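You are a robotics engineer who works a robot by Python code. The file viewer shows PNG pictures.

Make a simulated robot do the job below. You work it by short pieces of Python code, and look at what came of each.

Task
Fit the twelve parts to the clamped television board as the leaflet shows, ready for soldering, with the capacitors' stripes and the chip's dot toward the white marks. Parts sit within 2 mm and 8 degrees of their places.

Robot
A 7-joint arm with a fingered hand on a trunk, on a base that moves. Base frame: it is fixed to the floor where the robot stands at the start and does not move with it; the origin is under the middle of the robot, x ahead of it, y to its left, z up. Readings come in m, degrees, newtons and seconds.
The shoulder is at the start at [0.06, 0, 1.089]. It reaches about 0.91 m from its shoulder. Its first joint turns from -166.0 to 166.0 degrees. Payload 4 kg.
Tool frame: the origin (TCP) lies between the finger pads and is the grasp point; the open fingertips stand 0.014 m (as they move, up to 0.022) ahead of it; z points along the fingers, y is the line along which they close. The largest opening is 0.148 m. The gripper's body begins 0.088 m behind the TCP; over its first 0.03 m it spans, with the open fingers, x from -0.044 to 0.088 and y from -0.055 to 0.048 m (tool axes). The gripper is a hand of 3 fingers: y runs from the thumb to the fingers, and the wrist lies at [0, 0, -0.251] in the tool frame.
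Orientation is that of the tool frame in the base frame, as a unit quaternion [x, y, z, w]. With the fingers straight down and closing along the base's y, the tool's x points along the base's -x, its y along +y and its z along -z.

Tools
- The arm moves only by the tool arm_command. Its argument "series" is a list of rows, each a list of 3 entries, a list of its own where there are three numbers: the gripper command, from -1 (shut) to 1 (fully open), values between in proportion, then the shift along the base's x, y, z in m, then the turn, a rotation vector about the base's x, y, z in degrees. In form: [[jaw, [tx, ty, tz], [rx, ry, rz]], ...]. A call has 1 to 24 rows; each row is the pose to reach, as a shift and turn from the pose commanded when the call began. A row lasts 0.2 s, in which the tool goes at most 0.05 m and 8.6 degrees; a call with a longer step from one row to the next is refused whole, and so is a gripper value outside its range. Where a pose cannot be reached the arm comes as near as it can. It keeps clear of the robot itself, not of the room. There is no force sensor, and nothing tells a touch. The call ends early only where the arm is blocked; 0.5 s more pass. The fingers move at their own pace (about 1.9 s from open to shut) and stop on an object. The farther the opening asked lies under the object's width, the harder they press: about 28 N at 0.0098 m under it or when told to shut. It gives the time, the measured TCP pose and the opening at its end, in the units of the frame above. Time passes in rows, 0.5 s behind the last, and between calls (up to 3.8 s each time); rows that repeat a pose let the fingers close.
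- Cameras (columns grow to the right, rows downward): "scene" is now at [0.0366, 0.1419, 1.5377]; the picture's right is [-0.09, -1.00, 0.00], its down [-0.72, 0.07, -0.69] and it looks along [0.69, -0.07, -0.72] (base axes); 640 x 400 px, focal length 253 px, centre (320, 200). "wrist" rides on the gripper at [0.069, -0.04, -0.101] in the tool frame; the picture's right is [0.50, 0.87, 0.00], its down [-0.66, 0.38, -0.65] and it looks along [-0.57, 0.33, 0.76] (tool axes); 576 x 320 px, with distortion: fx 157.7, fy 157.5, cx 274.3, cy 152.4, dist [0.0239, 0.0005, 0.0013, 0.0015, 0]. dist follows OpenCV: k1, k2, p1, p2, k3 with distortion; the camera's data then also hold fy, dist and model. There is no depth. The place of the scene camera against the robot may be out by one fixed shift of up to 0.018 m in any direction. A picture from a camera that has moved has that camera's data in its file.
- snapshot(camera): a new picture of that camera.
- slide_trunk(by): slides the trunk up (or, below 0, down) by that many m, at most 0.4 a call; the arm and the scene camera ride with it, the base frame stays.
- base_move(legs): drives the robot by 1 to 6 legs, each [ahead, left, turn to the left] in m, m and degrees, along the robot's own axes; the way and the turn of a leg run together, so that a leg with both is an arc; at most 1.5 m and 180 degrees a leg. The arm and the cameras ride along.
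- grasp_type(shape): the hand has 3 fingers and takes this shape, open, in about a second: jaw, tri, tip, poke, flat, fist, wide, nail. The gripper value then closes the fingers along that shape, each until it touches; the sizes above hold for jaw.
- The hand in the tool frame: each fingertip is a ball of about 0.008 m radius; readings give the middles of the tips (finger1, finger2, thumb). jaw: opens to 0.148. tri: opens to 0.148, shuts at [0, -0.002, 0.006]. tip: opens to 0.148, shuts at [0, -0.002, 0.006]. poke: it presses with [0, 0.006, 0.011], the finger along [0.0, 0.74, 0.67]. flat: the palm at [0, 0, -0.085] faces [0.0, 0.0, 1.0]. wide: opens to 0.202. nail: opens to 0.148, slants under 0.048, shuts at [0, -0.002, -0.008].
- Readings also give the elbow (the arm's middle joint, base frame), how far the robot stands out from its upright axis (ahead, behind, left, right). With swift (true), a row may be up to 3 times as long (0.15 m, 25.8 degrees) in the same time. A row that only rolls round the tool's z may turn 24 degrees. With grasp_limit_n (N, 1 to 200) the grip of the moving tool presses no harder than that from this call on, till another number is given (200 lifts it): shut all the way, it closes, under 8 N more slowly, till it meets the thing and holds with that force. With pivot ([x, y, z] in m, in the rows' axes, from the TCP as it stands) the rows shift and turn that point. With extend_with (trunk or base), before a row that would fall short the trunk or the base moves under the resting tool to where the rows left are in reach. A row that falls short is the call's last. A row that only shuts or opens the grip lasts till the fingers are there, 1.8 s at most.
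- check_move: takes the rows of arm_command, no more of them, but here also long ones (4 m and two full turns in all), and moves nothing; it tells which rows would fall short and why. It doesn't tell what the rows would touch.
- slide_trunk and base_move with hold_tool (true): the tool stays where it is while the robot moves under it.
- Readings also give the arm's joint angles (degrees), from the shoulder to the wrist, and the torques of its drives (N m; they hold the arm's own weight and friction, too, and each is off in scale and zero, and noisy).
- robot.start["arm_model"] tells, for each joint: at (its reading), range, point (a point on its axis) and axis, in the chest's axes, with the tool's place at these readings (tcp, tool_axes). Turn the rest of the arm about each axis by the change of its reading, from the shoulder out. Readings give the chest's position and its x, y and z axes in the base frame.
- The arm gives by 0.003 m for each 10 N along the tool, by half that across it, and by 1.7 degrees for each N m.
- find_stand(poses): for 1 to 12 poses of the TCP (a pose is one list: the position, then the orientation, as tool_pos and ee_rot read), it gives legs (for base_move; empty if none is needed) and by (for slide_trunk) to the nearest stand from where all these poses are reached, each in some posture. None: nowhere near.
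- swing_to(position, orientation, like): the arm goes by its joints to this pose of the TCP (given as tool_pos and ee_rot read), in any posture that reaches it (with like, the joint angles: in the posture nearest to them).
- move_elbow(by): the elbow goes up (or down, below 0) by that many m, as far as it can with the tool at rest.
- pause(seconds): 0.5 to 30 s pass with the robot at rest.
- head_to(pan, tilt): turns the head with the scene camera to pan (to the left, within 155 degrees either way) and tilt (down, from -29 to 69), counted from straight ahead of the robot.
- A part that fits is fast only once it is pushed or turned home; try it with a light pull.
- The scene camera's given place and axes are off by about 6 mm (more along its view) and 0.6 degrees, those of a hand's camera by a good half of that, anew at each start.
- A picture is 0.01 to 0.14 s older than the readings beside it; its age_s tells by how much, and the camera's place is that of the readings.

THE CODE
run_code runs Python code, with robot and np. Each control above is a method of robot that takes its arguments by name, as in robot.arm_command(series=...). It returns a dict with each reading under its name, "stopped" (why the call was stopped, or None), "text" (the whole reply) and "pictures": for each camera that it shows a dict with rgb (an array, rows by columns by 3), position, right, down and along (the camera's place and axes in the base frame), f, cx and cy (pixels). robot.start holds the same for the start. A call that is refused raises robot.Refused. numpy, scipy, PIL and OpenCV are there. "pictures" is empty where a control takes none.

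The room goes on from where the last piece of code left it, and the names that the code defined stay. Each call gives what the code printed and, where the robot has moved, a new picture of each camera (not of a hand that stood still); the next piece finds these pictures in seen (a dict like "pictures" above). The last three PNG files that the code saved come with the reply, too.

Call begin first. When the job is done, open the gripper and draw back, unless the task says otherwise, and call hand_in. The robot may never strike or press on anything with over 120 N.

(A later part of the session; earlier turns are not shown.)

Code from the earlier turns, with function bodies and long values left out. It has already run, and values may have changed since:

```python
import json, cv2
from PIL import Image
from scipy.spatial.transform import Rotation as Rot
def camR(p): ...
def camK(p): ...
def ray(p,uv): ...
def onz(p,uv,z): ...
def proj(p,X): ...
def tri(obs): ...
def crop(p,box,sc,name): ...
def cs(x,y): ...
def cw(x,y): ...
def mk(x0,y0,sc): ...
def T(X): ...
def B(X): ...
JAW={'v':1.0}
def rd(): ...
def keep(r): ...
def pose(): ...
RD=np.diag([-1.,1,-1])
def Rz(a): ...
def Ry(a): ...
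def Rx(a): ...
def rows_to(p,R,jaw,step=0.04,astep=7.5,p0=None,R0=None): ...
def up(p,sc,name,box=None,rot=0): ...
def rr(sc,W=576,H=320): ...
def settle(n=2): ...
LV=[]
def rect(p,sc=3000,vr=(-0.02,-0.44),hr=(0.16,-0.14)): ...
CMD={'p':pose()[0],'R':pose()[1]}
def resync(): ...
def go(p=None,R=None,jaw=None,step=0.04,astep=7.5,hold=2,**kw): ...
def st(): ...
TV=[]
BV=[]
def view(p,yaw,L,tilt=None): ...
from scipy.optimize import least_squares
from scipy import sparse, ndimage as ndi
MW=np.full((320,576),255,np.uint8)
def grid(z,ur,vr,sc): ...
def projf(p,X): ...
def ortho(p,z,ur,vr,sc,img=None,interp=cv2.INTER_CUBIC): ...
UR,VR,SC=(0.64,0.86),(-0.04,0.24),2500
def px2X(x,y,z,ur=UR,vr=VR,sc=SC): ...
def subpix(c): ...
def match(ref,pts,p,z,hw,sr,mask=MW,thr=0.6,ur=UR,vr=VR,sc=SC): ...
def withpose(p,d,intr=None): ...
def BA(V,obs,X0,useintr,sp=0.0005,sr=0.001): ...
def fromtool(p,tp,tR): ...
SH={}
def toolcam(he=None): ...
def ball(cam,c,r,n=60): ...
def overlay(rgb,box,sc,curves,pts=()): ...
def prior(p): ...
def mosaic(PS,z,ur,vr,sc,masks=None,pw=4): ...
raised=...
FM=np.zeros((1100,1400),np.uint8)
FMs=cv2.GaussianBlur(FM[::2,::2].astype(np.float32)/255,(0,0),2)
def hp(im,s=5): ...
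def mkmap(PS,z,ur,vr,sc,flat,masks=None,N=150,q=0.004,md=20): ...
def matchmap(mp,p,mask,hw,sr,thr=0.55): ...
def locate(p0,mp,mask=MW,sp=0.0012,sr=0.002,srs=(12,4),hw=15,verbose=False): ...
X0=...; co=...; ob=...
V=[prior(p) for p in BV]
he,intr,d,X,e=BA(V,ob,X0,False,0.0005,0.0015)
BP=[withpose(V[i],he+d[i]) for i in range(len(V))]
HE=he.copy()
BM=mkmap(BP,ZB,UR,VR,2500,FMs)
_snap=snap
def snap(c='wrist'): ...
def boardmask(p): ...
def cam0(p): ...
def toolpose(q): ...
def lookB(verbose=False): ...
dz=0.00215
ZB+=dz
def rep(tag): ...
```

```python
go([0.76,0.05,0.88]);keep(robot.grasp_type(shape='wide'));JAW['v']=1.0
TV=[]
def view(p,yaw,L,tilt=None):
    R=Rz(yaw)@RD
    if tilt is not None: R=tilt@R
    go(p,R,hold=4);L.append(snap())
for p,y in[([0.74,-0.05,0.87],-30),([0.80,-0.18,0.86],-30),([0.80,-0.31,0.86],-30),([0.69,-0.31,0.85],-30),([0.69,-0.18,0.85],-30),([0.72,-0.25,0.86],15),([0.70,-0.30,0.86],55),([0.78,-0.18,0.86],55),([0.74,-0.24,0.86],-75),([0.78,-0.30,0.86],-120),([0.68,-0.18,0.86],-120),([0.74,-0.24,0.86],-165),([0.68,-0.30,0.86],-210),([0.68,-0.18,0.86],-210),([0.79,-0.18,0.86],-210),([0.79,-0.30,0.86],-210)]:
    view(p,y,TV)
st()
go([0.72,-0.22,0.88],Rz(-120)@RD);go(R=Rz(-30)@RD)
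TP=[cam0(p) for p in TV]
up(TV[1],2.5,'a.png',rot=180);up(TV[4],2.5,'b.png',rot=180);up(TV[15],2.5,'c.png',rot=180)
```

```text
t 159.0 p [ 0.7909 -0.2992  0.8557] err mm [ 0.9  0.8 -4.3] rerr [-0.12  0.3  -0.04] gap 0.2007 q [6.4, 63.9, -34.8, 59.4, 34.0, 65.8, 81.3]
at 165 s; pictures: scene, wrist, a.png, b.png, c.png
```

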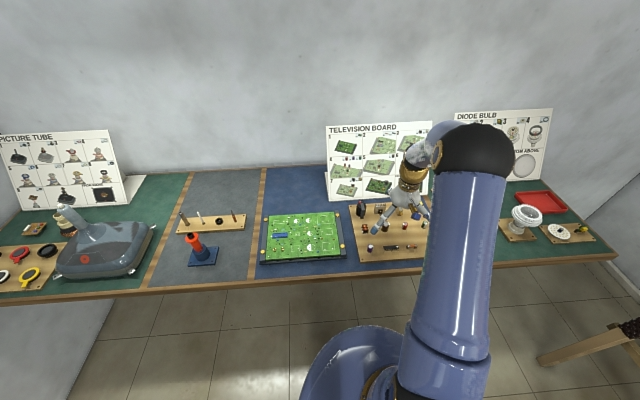

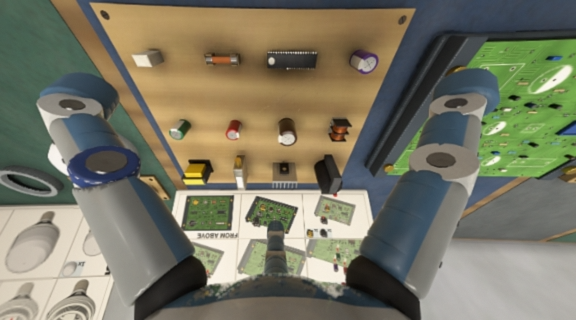

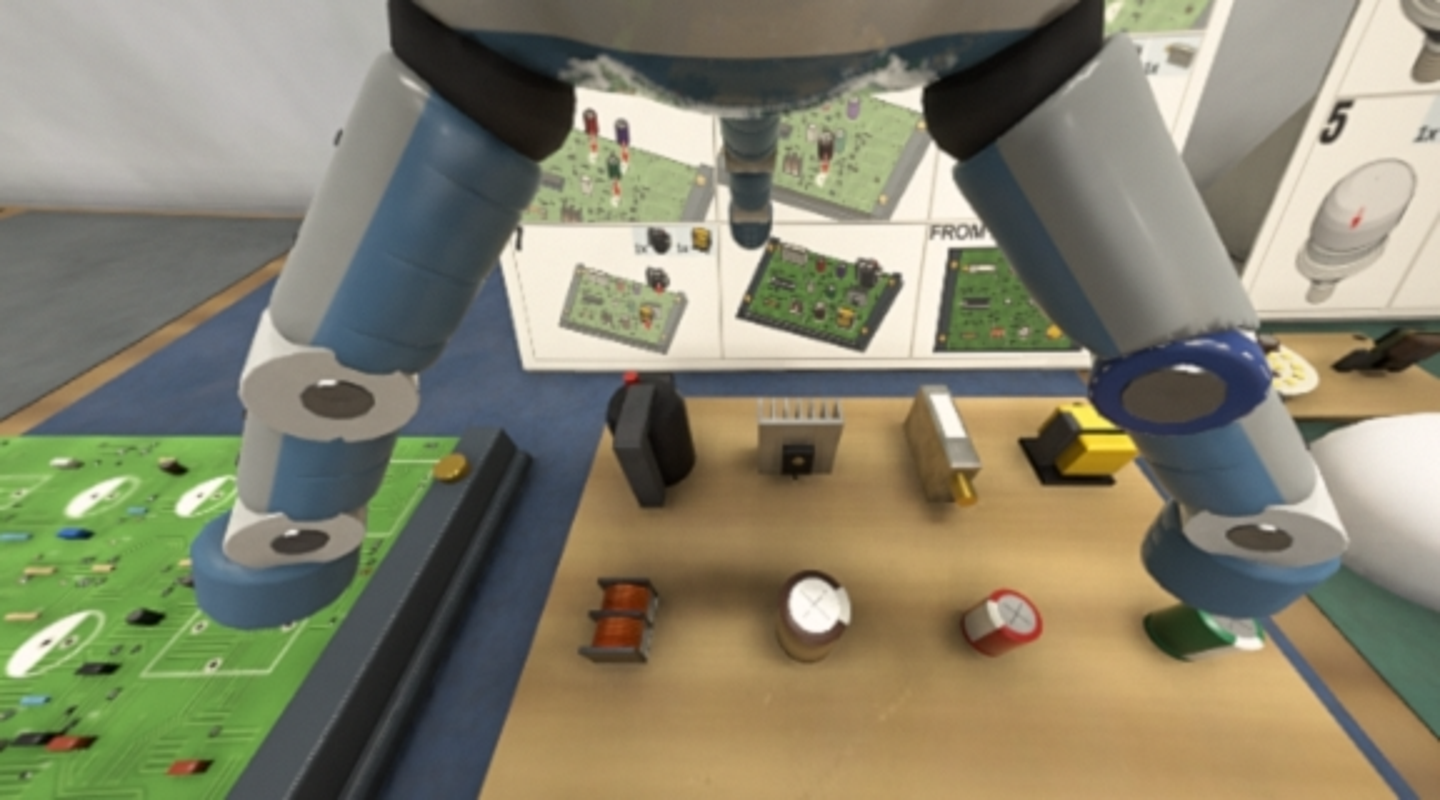

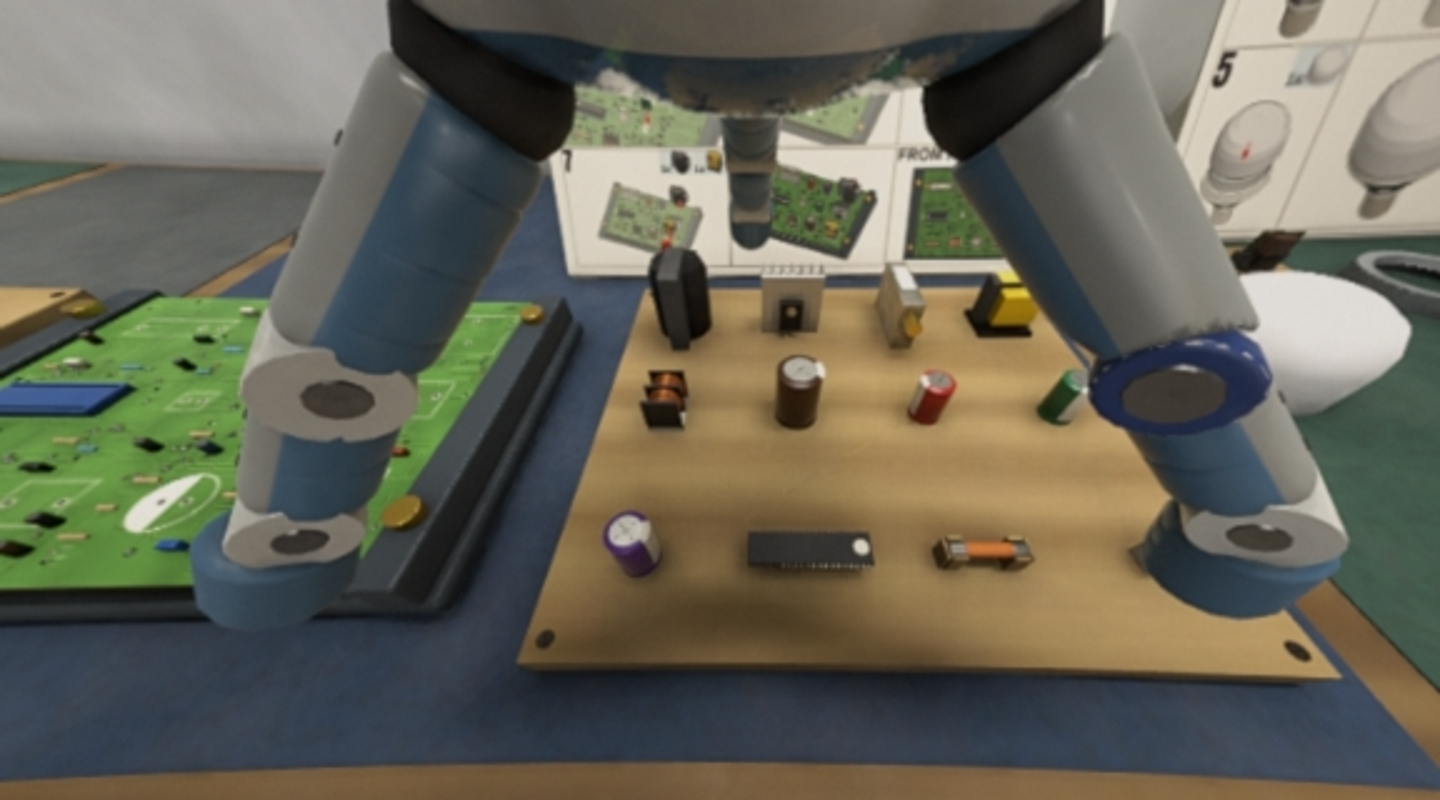

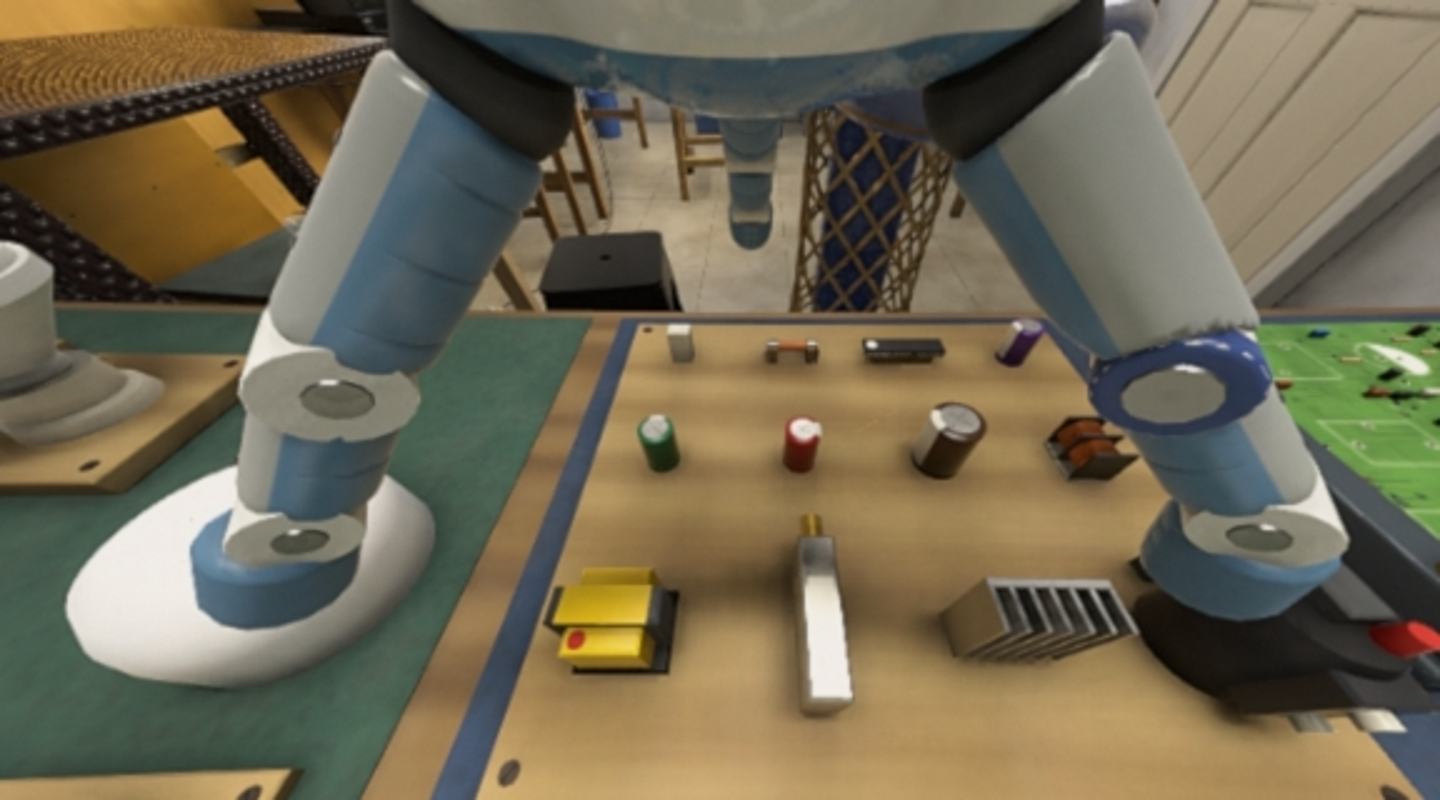

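```python
f=rr(2.5)
print(tri([(TP[4],f(546,638)),(TP[1],f(-1,-1))][:1]*1+[(TP[15],f(1060,325))]) if 0 else '')
print('NR screw',tri([(TP[4],f(1297,651)),(TP[15],f(648,329))]))
print('chip dot',tri([(TP[4],f(860,547)),(TP[15],f(872,345))]))
print('big top',tri([(TP[4],f(800,372)),(TP[15],f(958,421)),(TP[1],f(814,602))]))
print('red top',tri([(TP[4],f(938,381)),(TP[15],f(802,429)),(TP[1],f(1015,611))]))
print('fly red',tri([(TP[4],f(667,244)),(TP[15],f(1415,636)),(TP[1],f(631,376))]))
TUR,TVR=(0.61,0.92),(-0.42,-0.08)
cv2.fillPoly(MW,[np.array([[495,70],[505,100],[500,130],[480,130]])],0)
Image.fromarray(mosaic(TP,0.776,TUR,TVR,3500)).save('a.png')
```

```text
NR screw (array([ 0.636 , -0.3758,  0.7769]), [0.1, 0.0])
chip dot (array([ 0.6703, -0.2202,  0.7889]), [0.8, 0.5])
big top (array([ 0.7554, -0.201 ,  0.8102]), [0.8, 0.8, 1.0])
red top (array([ 0.7542, -0.2744,  0.8035]), [0.6, 0.3, 1.0])
fly red (array([ 0.8498, -0.1233,  0.8323]), [0.9, 1.3, 0.7])
at 165 s; pictures: a.png
```

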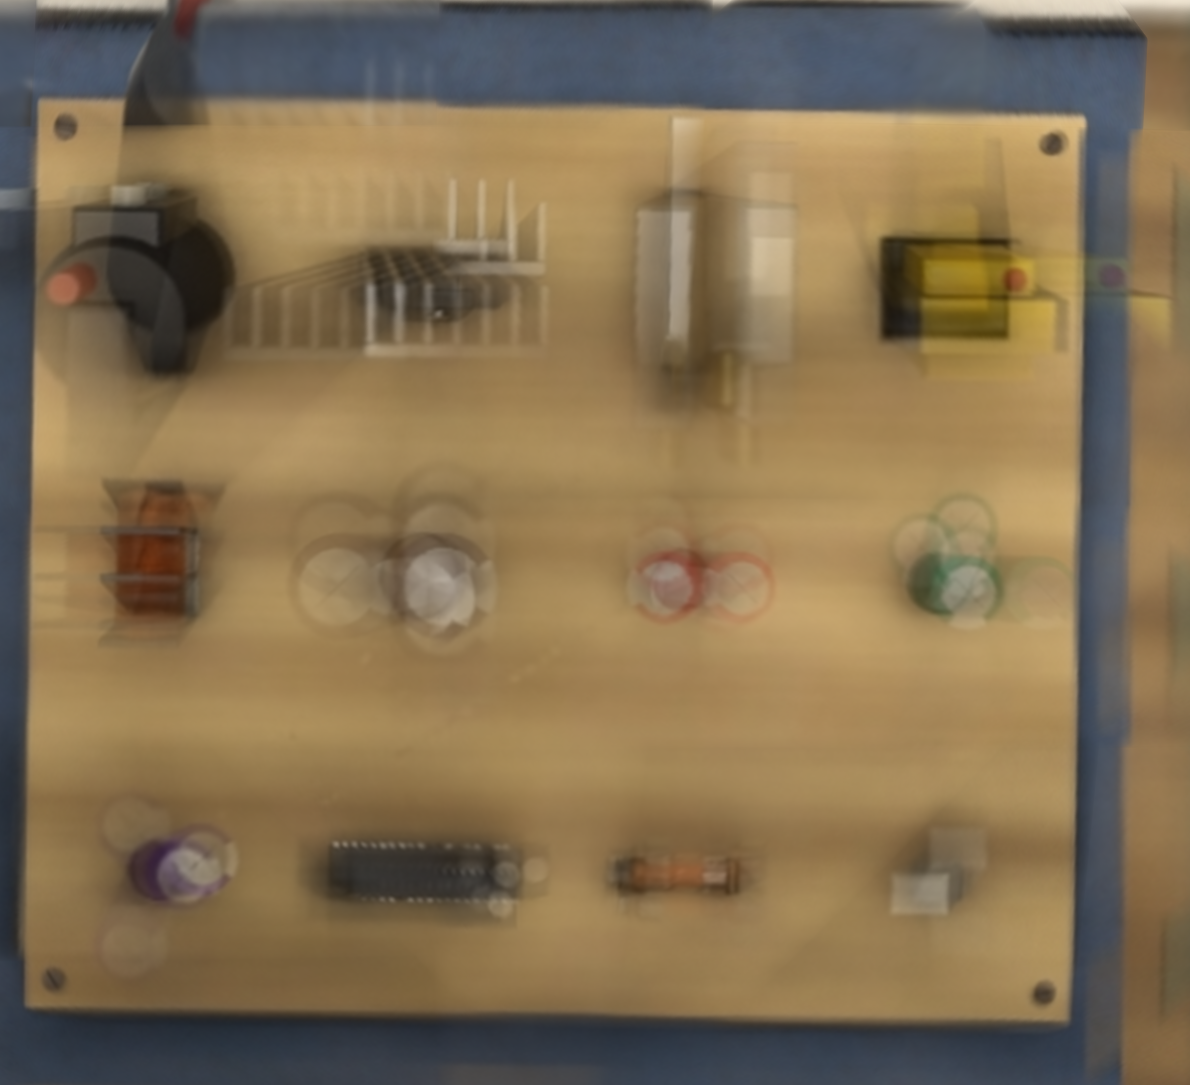

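```python
def virt(p,c,size=0.07,n=350):
    c=np.array(c,float);a=c-p['position'];L=np.linalg.norm(a);a/=L
    r_=np.cross(a,[0,0,1.]);r_/=np.linalg.norm(r_);d=np.cross(a,r_)
    vc=dict(position=p['position'],right=r_,down=d,along=a,f=n*L/size,cx=(n-1)/2,cy=(n-1)/2)
    g=(np.arange(n)-(n-1)/2)*size/n
    X=c+g[None,:,None]*r_+g[:,None,None]*d
    uv=np.clip(projf(p,X),-1e4,1e4).astype(np.float32)
    vc['rgb']=cv2.remap(p['rgb'],uv[...,0],uv[...,1],cv2.INTER_LANCZOS4);return vc
def draw(vc,curves):
    im=vc['rgb'].copy()
    for X,col in curves:
        q=projf(vc,np.array(X,float));cv2.polylines(im,[(np.clip(q,-1e4,1e4)*16).astype(np.int32)],False,col,1,cv2.LINE_AA,4)
    return im
def tile(ims,nc):
    ims=list(ims)
    while len(ims)%nc: ims.append(ims[0]*0)
    return np.vstack([np.hstack(ims[i:i+nc]) for i in range(0,len(ims),nc)])
def visible(PS,c,k=8,mask=MW):
    o=[]
    for i,p in enumerate(PS):
        uv=projf(p,np.array(c,float));x,y=int(uv[0]),int(uv[1])
        if 12<x<564 and 10<y<310 and (mask is None or mask[y-8:y+9,x-8:x+9].min()>0) and (c-p['position'])@p['along']>0: o.append((np.linalg.norm(c-p['position']),i))
    return [i for _,i in sorted(o)[:k]]
def montage(PS,c,size=0.07,curves=(),k=8,n=380,nc=4,mask=MW,gam=1.0):
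    ims=[]
    for i in visible(PS,np.array(c),k,mask):
        vc=virt(PS[i],c,size,n);vc['rgb']=(255*(vc['rgb']/255.)**gam).astype(np.uint8);im=draw(vc,curves);a=vc['along']
        cv2.putText(im,'%d az%d el%d'%(i,np.degrees(np.arctan2(a[1],a[0])),np.degrees(np.arcsin(-a[2]))),(4,16),0,0.5,(255,255,0),1);ims.append(im)
    return tile(ims,nc)
def sv(im,n='a.png'): Image.fromarray(im).save(n)
sv(montage(TP,[0.670,-0.275,0.785],0.055,k=12),'a.png')
sv(montage(TP,[0.670,-0.20,0.785],0.07,k=12,gam=0.7),'b.png')
sv(montage(BP,[0.692,0.185,0.795],0.055,k=12),'c.png')
```

```text
at 165 s; pictures: a.png, b.png, c.png
```

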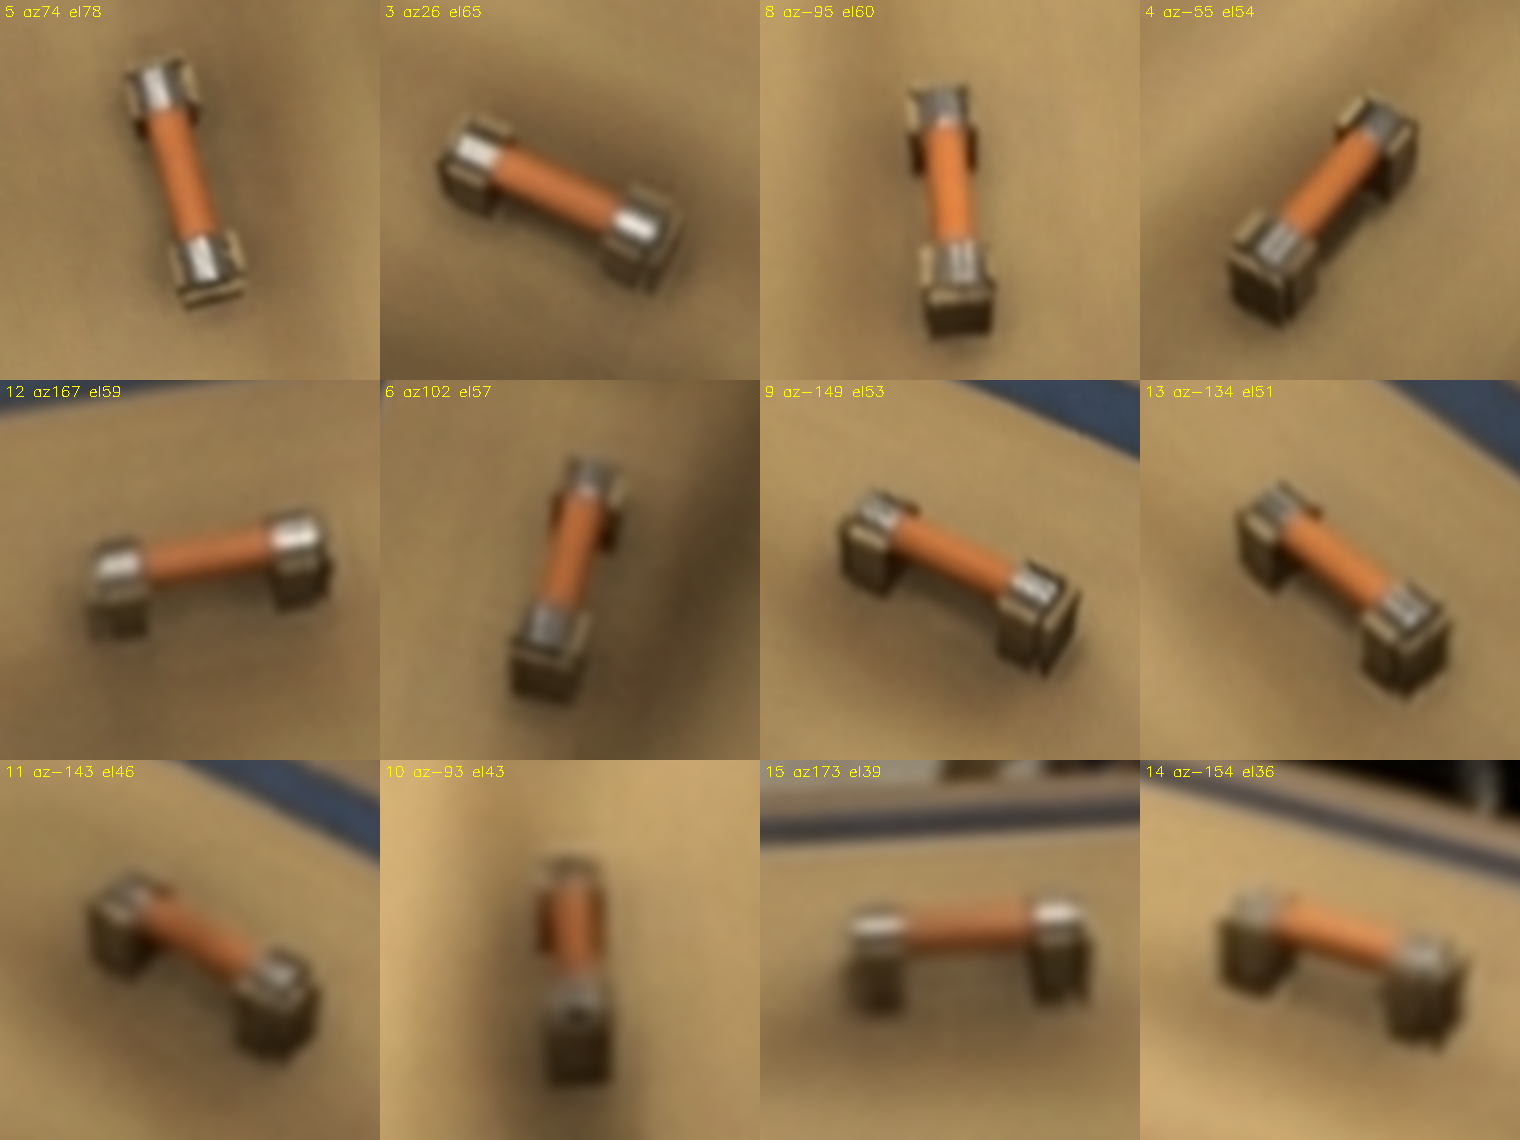

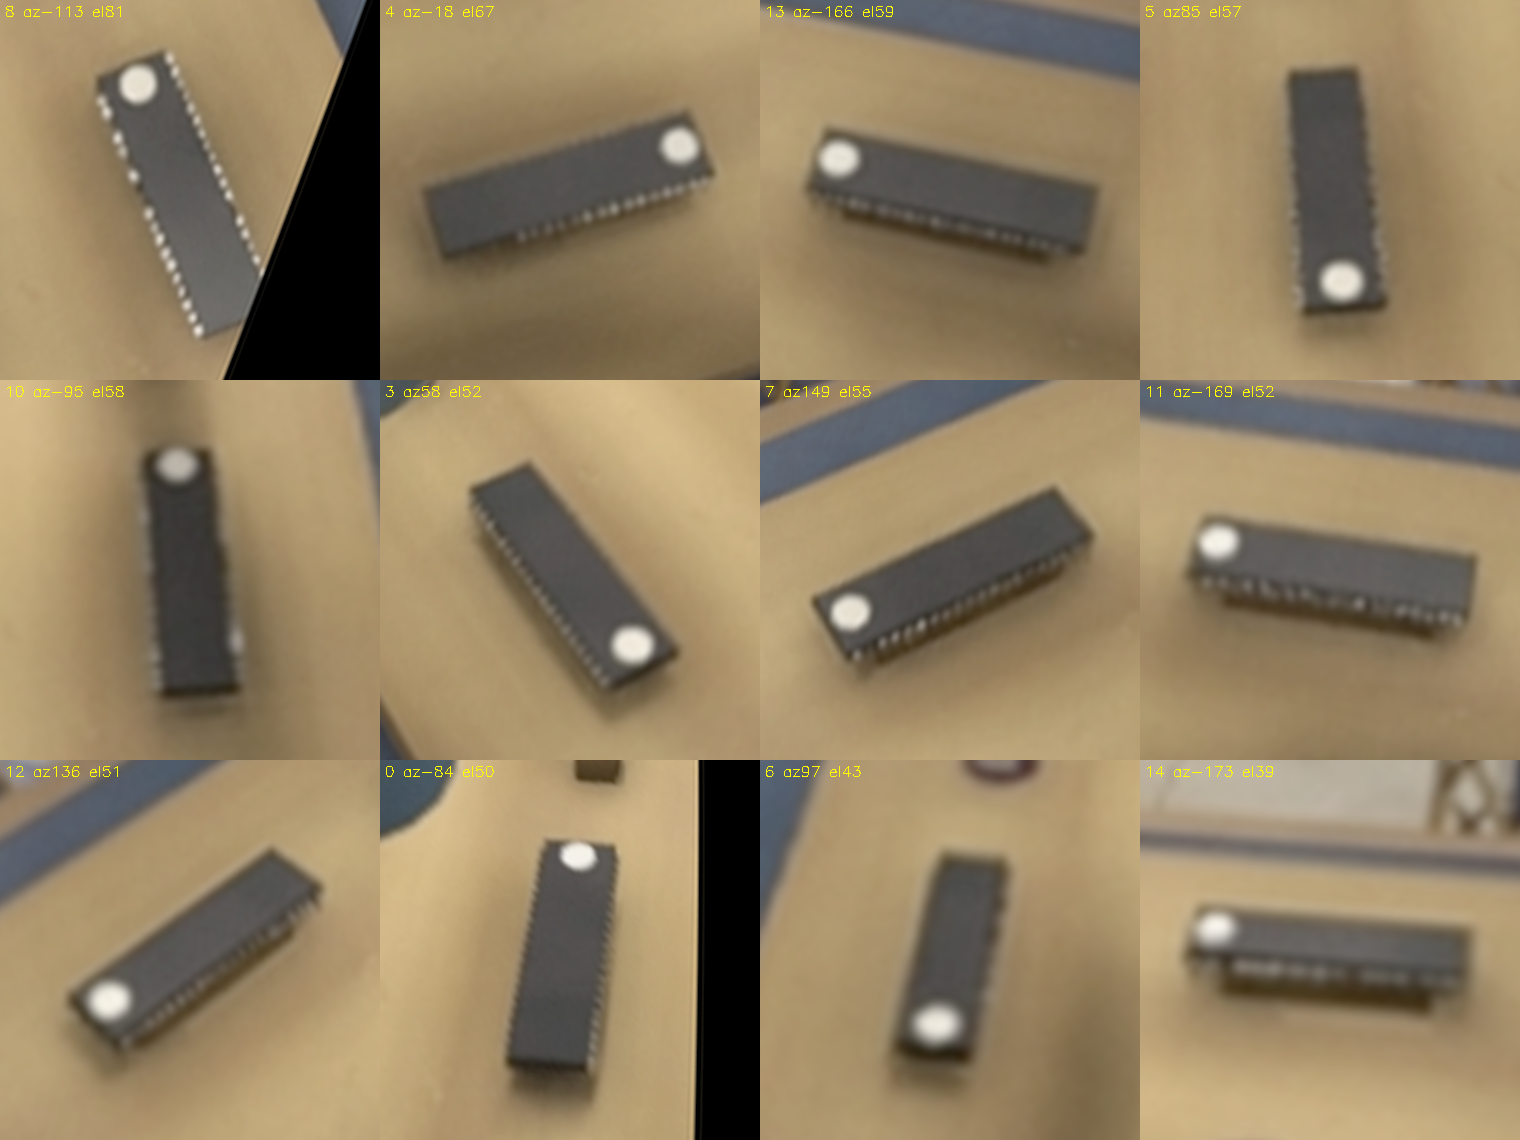

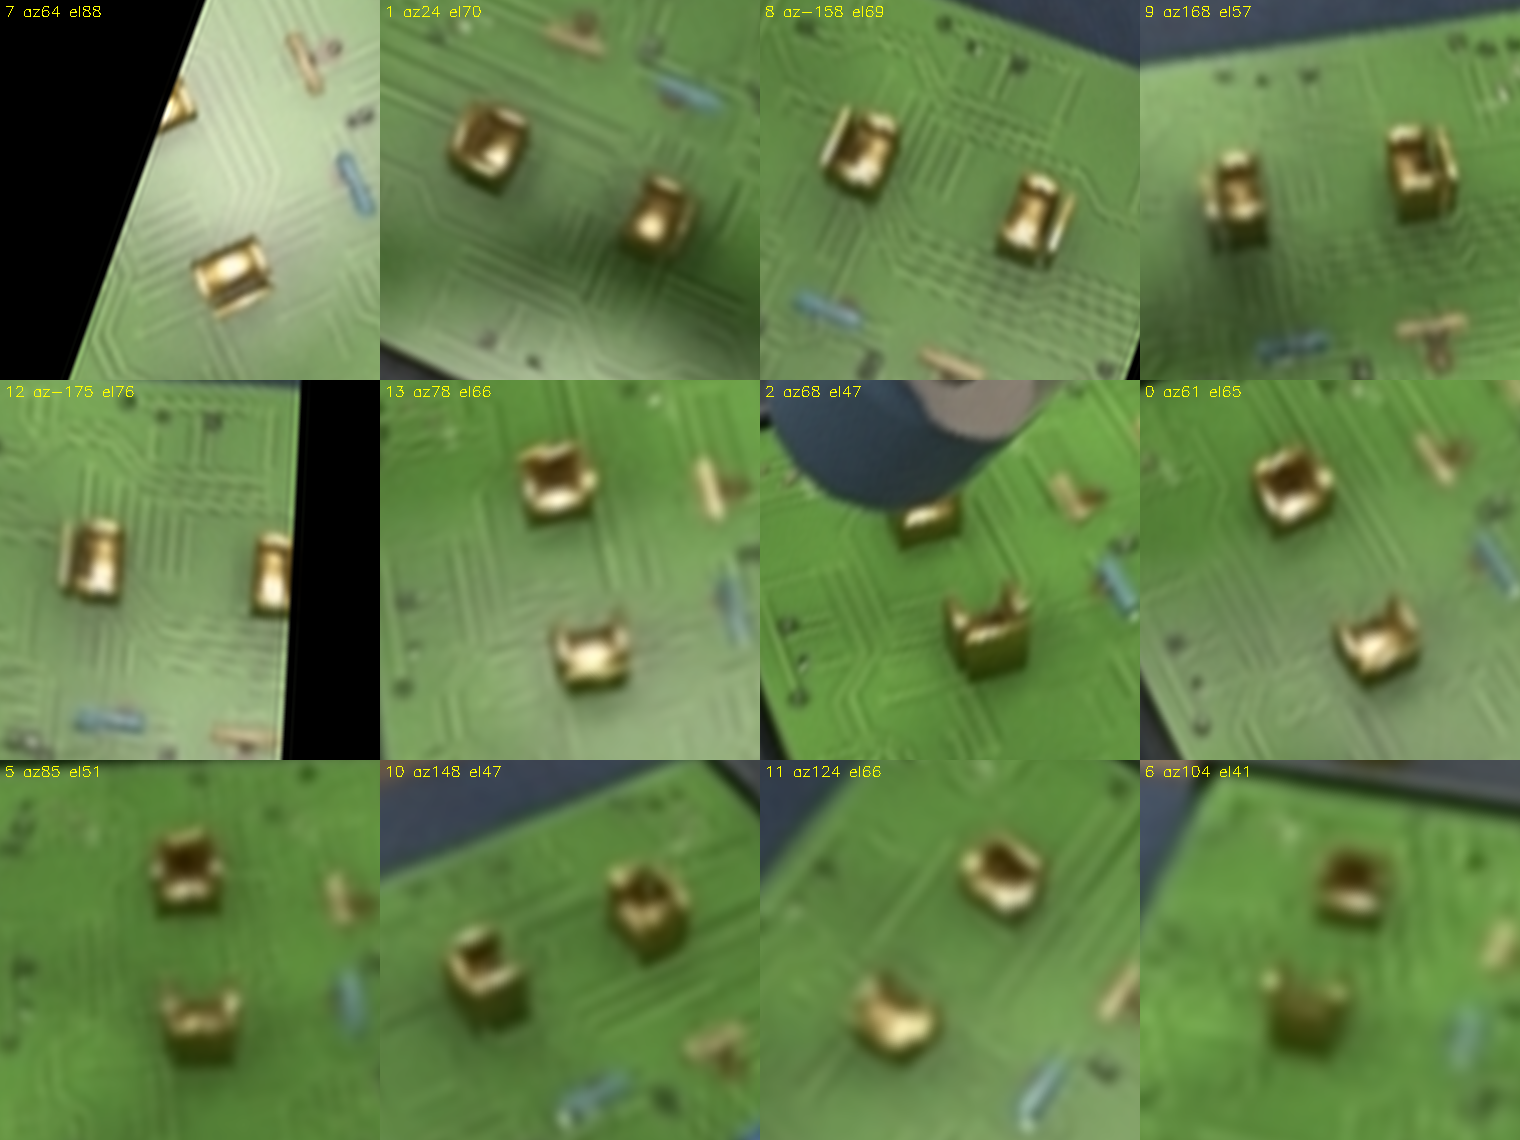

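```python
def blob(p,c,rad,fn,nrm=None):
    # weighted centroid of a feature in a small top-down warp round c
    ur=(c[0]-rad,c[0]+rad);vr=(c[1]-rad,c[1]+rad);sc=5000
    o=ortho(p,c[2],ur,vr,sc).astype(float);m=ortho(p,c[2],ur,vr,sc,MW,cv2.INTER_NEAREST)
    if m.min()==0: return None
    w=fn(o)
    if w is None: return None
    lab,n=ndi.label(w>0.5*w.max())
    if n==0: return None
    k=np.argmax(ndi.sum(w,lab,range(1,n+1)))+1;mk_=lab==k
    if mk_[0].any() or mk_[-1].any() or mk_[:,0].any() or mk_[:,-1].any(): return None
    y,x=ndi.center_of_mass(mk_);return projf(p,px2X(x,y,c[2],ur,vr,sc))
dark=lambda o:np.maximum(np.median(o[...,0]-o[...,2])-(o[...,0]-o[...,2]),0)
white=lambda o:np.maximum(o[...,2]-np.percentile(o[...,2],30),0)
orange=lambda o:np.maximum((o[...,0]-o[...,1])-np.median(o[...,0]-o[...,1]),0)
def t2(x,y,z): return px2X(x,y,z,TUR,TVR,3500)
feats=[(t2(65,126,.777),.008,dark),(t2(1052,143,.777),.008,dark),(t2(54,979,.777),.008,dark),(t2(1043,993,.777),.008,dark),(np.array([0.6703,-0.2202,0.7889]),.006,white),(np.array([0.670,-0.274,0.787]),.015,orange)]
ob2=[]
for i,p in enumerate(TP):
    for j,(c,rad,fn) in enumerate(feats):
        uv=blob(p,c,rad,fn)
        if uv is not None: ob2.append((i,j,*uv))
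ob2=np.array(ob2);print(np.bincount(ob2[:,0].astype(int)),np.bincount(ob2[:,1].astype(int)))
def BA2(PS,ob,X0,sp=0.0005,sr=0.001):
    n=len(PS);I=ob[:,0].astype(int);J=ob[:,1].astype(int)
    def fun(x):
        d=x[:6*n].reshape(n,6);X=x[6*n:].reshape(-1,3);res=np.zeros((len(ob),2))
        for i in range(n): res[I==i]=projf(withpose(PS[i],d[i]),X[J[I==i]])-ob[I==i,2:]
        return np.r_[res.ravel()/0.25,(d/np.r_[[sp]*3,[sr]*3]).ravel()]
    r_=least_squares(fun,np.r_[np.zeros(6*n),np.ravel(X0)],loss='soft_l1',x_scale=1e-3);x=r_.x
    d=x[:6*n].reshape(n,6);print('res',np.percentile(np.abs(r_.fun[:2*len(ob)])*.25,[50,90,100]),'shift',d[:,:3].std(0)*1e3)
    return [withpose(PS[i],d[i]) for i in range(n)],x[6*n:].reshape(-1,3)
TP,TX=BA2(TP,ob2,[f_[0] for f_ in feats]);print(TX)
print('tray angle',np.degrees(np.arctan2(-(TX[0]-TX[1])[0],(TX[0]-TX[1])[1])),np.degrees(np.arctan2(-(TX[2]-TX[3])[0],(TX[2]-TX[3])[1])),np.linalg.norm(TX[0]-TX[1]),np.linalg.norm(TX[0]-TX[2]))
def box(c,s,R=np.eye(3),o=np.zeros(3)):
    c=np.array(c,float);h=np.array(s)/2;idx=[(-1,-1,-1),(1,-1,-1),(1,1,-1),(-1,1,-1),(-1,-1,-1),(-1,-1,1),(1,-1,1),(1,-1,-1),(1,-1,1),(1,1,1),(1,1,-1),(1,1,1),(-1,1,1),(-1,1,-1),(-1,1,1),(-1,-1,1)]
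    return (c+np.array(idx)*h)@R.T+o
def circ(c,r,ax=2,R=np.eye(3),o=np.zeros(3),n=40):
    t=np.linspace(0,2*np.pi,n);e=np.eye(3)
    return (np.array(c)+r*(np.cos(t)[:,None]*e[(ax+1)%3]+np.sin(t)[:,None]*e[(ax+2)%3]))@R.T+o
RED,YEL,CYA,MAG=(255,0,0),(255,255,0),(0,255,255),(255,0,255)
ZT=TX[:4,2].mean();RB=Rz(-0.8);fc=TX[5].copy()
def fusem(R,o): return [(circ([0,y,0],0.00318,1,R,o),CYA) for y in(-.016,-.0095,.0095,.016)]
cv=fusem(RB,fc)+[(box([0,y,(ZT-fc[2])/2],[0.010,0.0065,fc[2]-ZT],RB,fc),YEL) for y in(-.013,.013)]
sv(montage(TP,fc,0.05,cv,k=16),'a.png')
```

```text
[1 0 0 2 2 2 2 1 2 2 3 2 2 2 2 2] [ 0  0  1  1 13 12]
res [0.0794 0.2304 0.51  ] shift [0.3582 0.4871 0.1344]
[[ 0.8843 -0.0986  0.7769]
 [ 0.8786 -0.3811  0.7767]
 [ 0.641  -0.0946  0.7781]
 [ 0.6368 -0.3784  0.7774]
 [ 0.6705 -0.221   0.7888]
 [ 0.6697 -0.2735  0.7889]]
tray angle -1.1506124282262196 -0.8349609905343903 0.28249330105795073 0.24332973390672877
at 165 s; pictures: a.png
```

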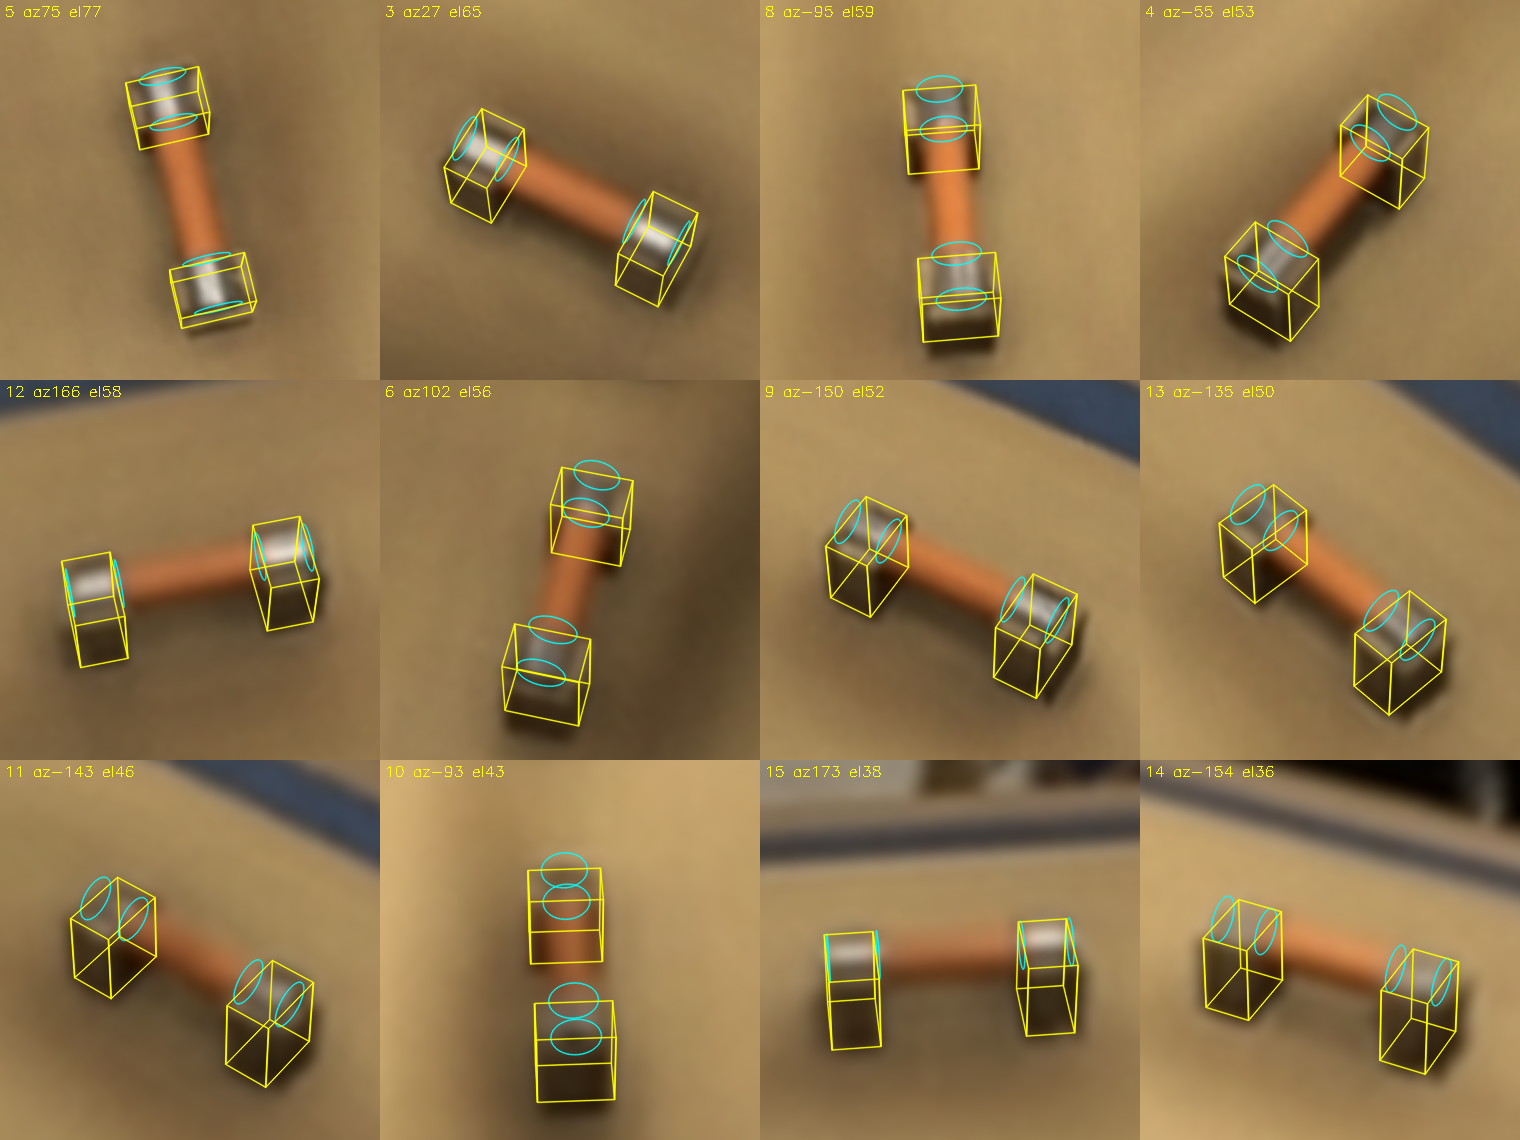

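```python
ims=[overlay(SH[k]['rgb'],(120,100,430,320),3,[]) for k in[('tip',-0.85),('tip',-0.5),('jaw',-0.85),('nail',-0.85)]]
sv(tile(ims,2))
```

```text
at 165 s; pictures: a.png
```

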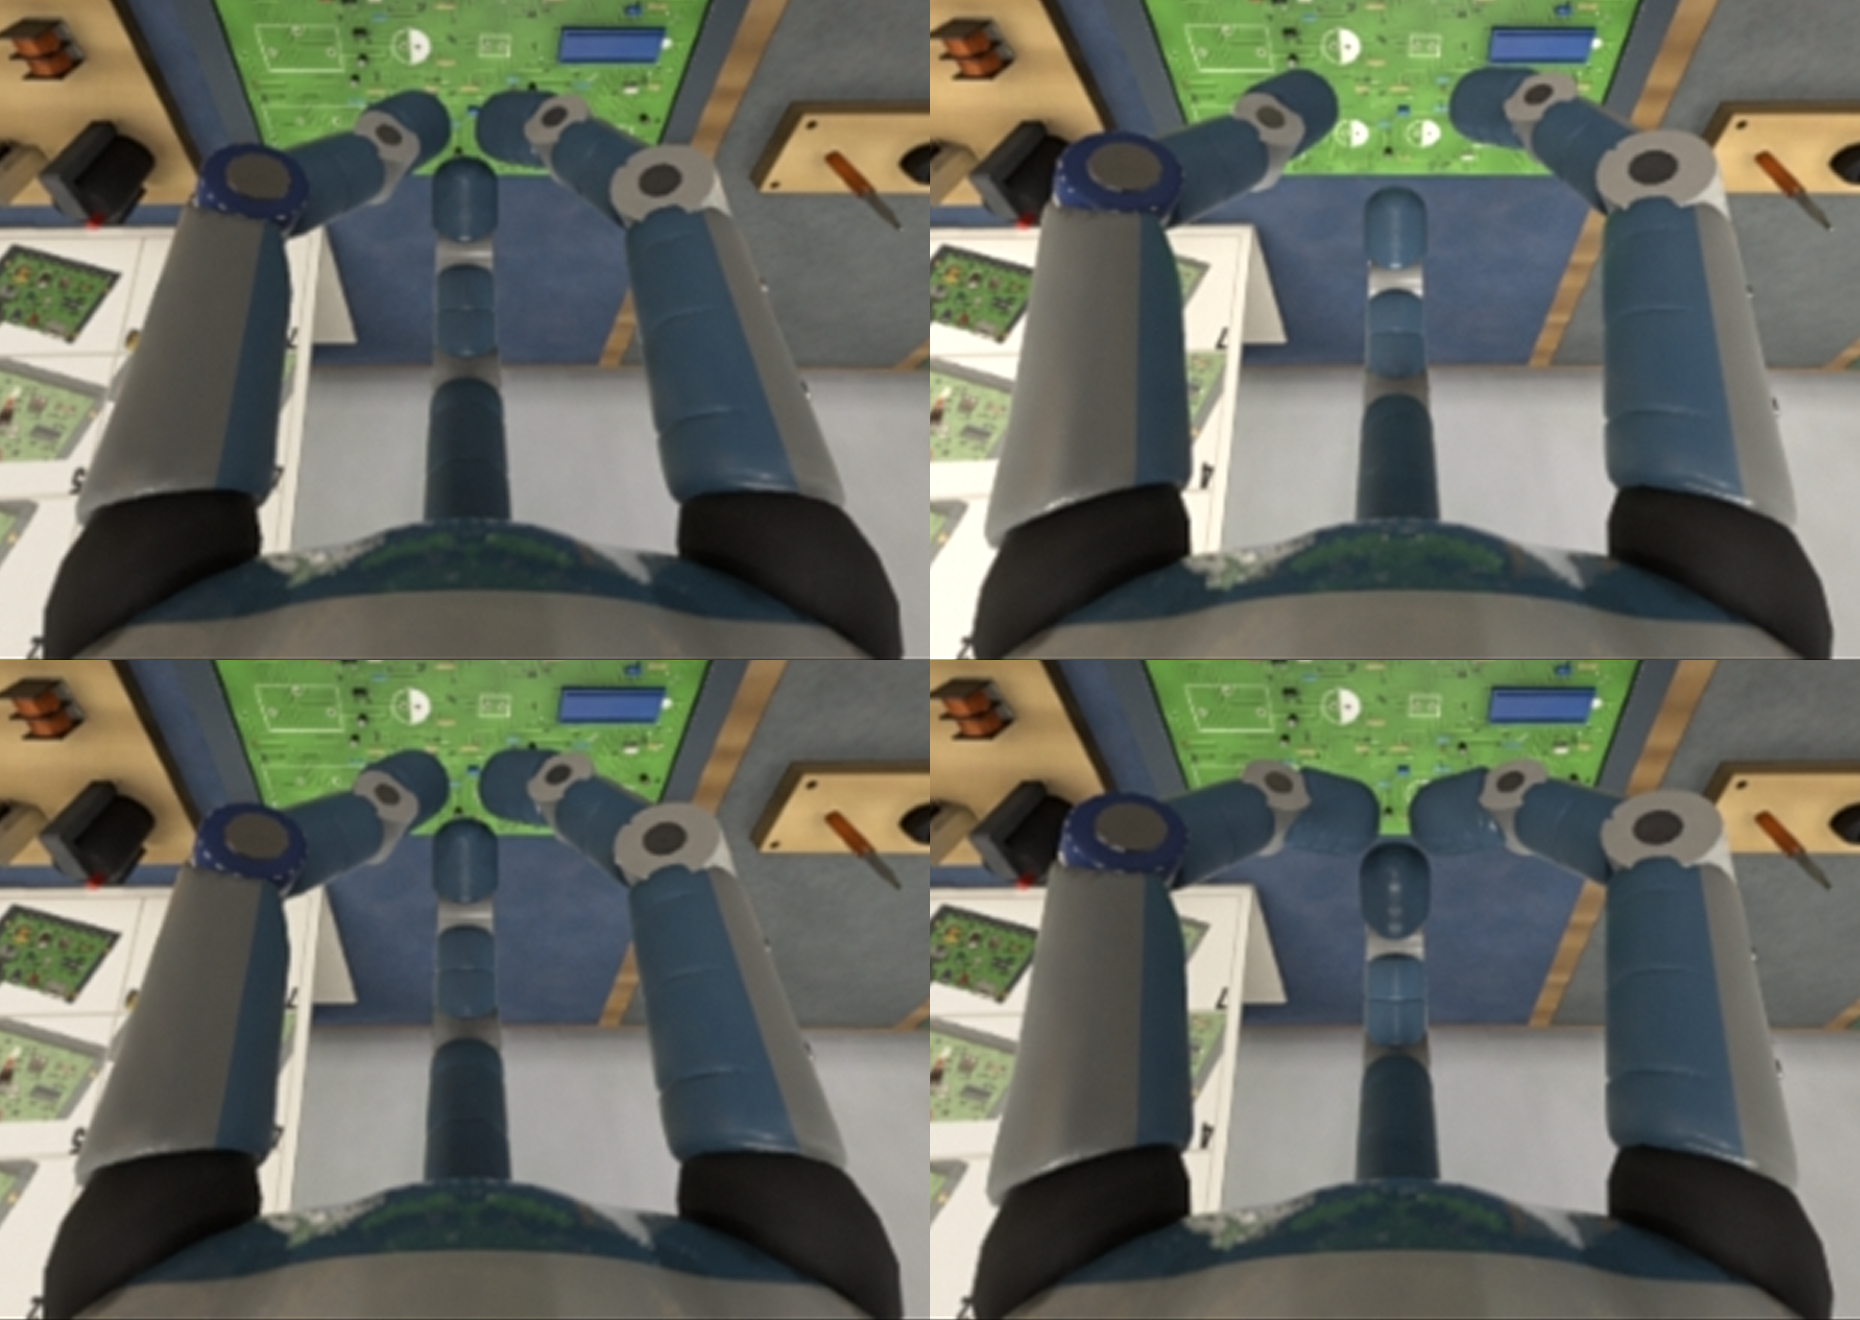

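```python
tc=toolcam();g=mk(120,100,3)
def onplane(uv,ang,off):
    e=np.array([np.cos(np.radians(ang)),np.sin(np.radians(ang)),0]);n=np.cross([0,0,1],e);n*=np.sign(n@tc['position'])
    r_=ray(tc,uv);X=tc['position']+r_*(off-n@tc['position'])/(n@r_);return np.array([X@e,X[2]])*1e3
for nm,ox,oy,a,b,c,d_ in[('tip-.85',0,0,(390,133),(259,176),(555,116),(661,180)),('tip-.5',930,0,(1269,118),(1118,166),(1539,95),(1654,167)),('jaw-.85',0,660,(387,795),(257,837),(560,775),(666,838)),('nail',930,660,(1280,782),(1130,828),(1510,781),(1655,828))]:
    print(nm,'thumb',onplane(g(a[0]-ox,a[1]-oy),270,.010),onplane(g(b[0]-ox,b[1]-oy),270,.0115),'f1',onplane(g(c[0]-ox,c[1]-oy),30,.010),onplane(g(d_[0]-ox,d_[1]-oy),30,.0115))
BM5=mosaic(BP,ZB,UR,VR,5000)
ims=[mosaic(BP,ZB+h,(0.68,0.705),(0.16,0.21),8000,pw=2) for h in(0,0.002,0.004,0.005,0.006,0.007,0.008,0.009,0.010,0.011,0.012,0.013)]
sv(tile(ims,4),'a.png')
ims=[mosaic(BP,ZB+h,(0.738,0.772),(0.145,0.22),7000,pw=2) for h in(0,0.001,0.002,0.003,0.004,0.005,0.006,0.007,0.008)]
sv(tile(ims,3),'b.png')
sv(montage(BP,[0.755,0.182,0.794],0.075,k=12),'c.png')
```

```text
tip-.85 thumb [ 25.1876 -15.7826] [ 46.225  -42.6576] f1 [ 29.6513 -12.6248] [ 44.3089 -43.04  ]
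tip-.5 thumb [ 36.8309 -17.9769] [ 56.0803 -45.6062] f1 [ 42.0984 -13.5912] [ 53.4628 -44.9392]
jaw-.85 thumb [ 25.7808 -16.896 ] [ 46.4371 -43.0132] f1 [ 30.7993 -13.0471] [ 45.1433 -43.0007]
nail thumb [ 34.3764 -17.7715] [ 54.4932 -45.1991] f1 [ 34.585  -17.9547] [ 53.506  -45.1981]
at 165 s; pictures: a.png, b.png, c.png
```

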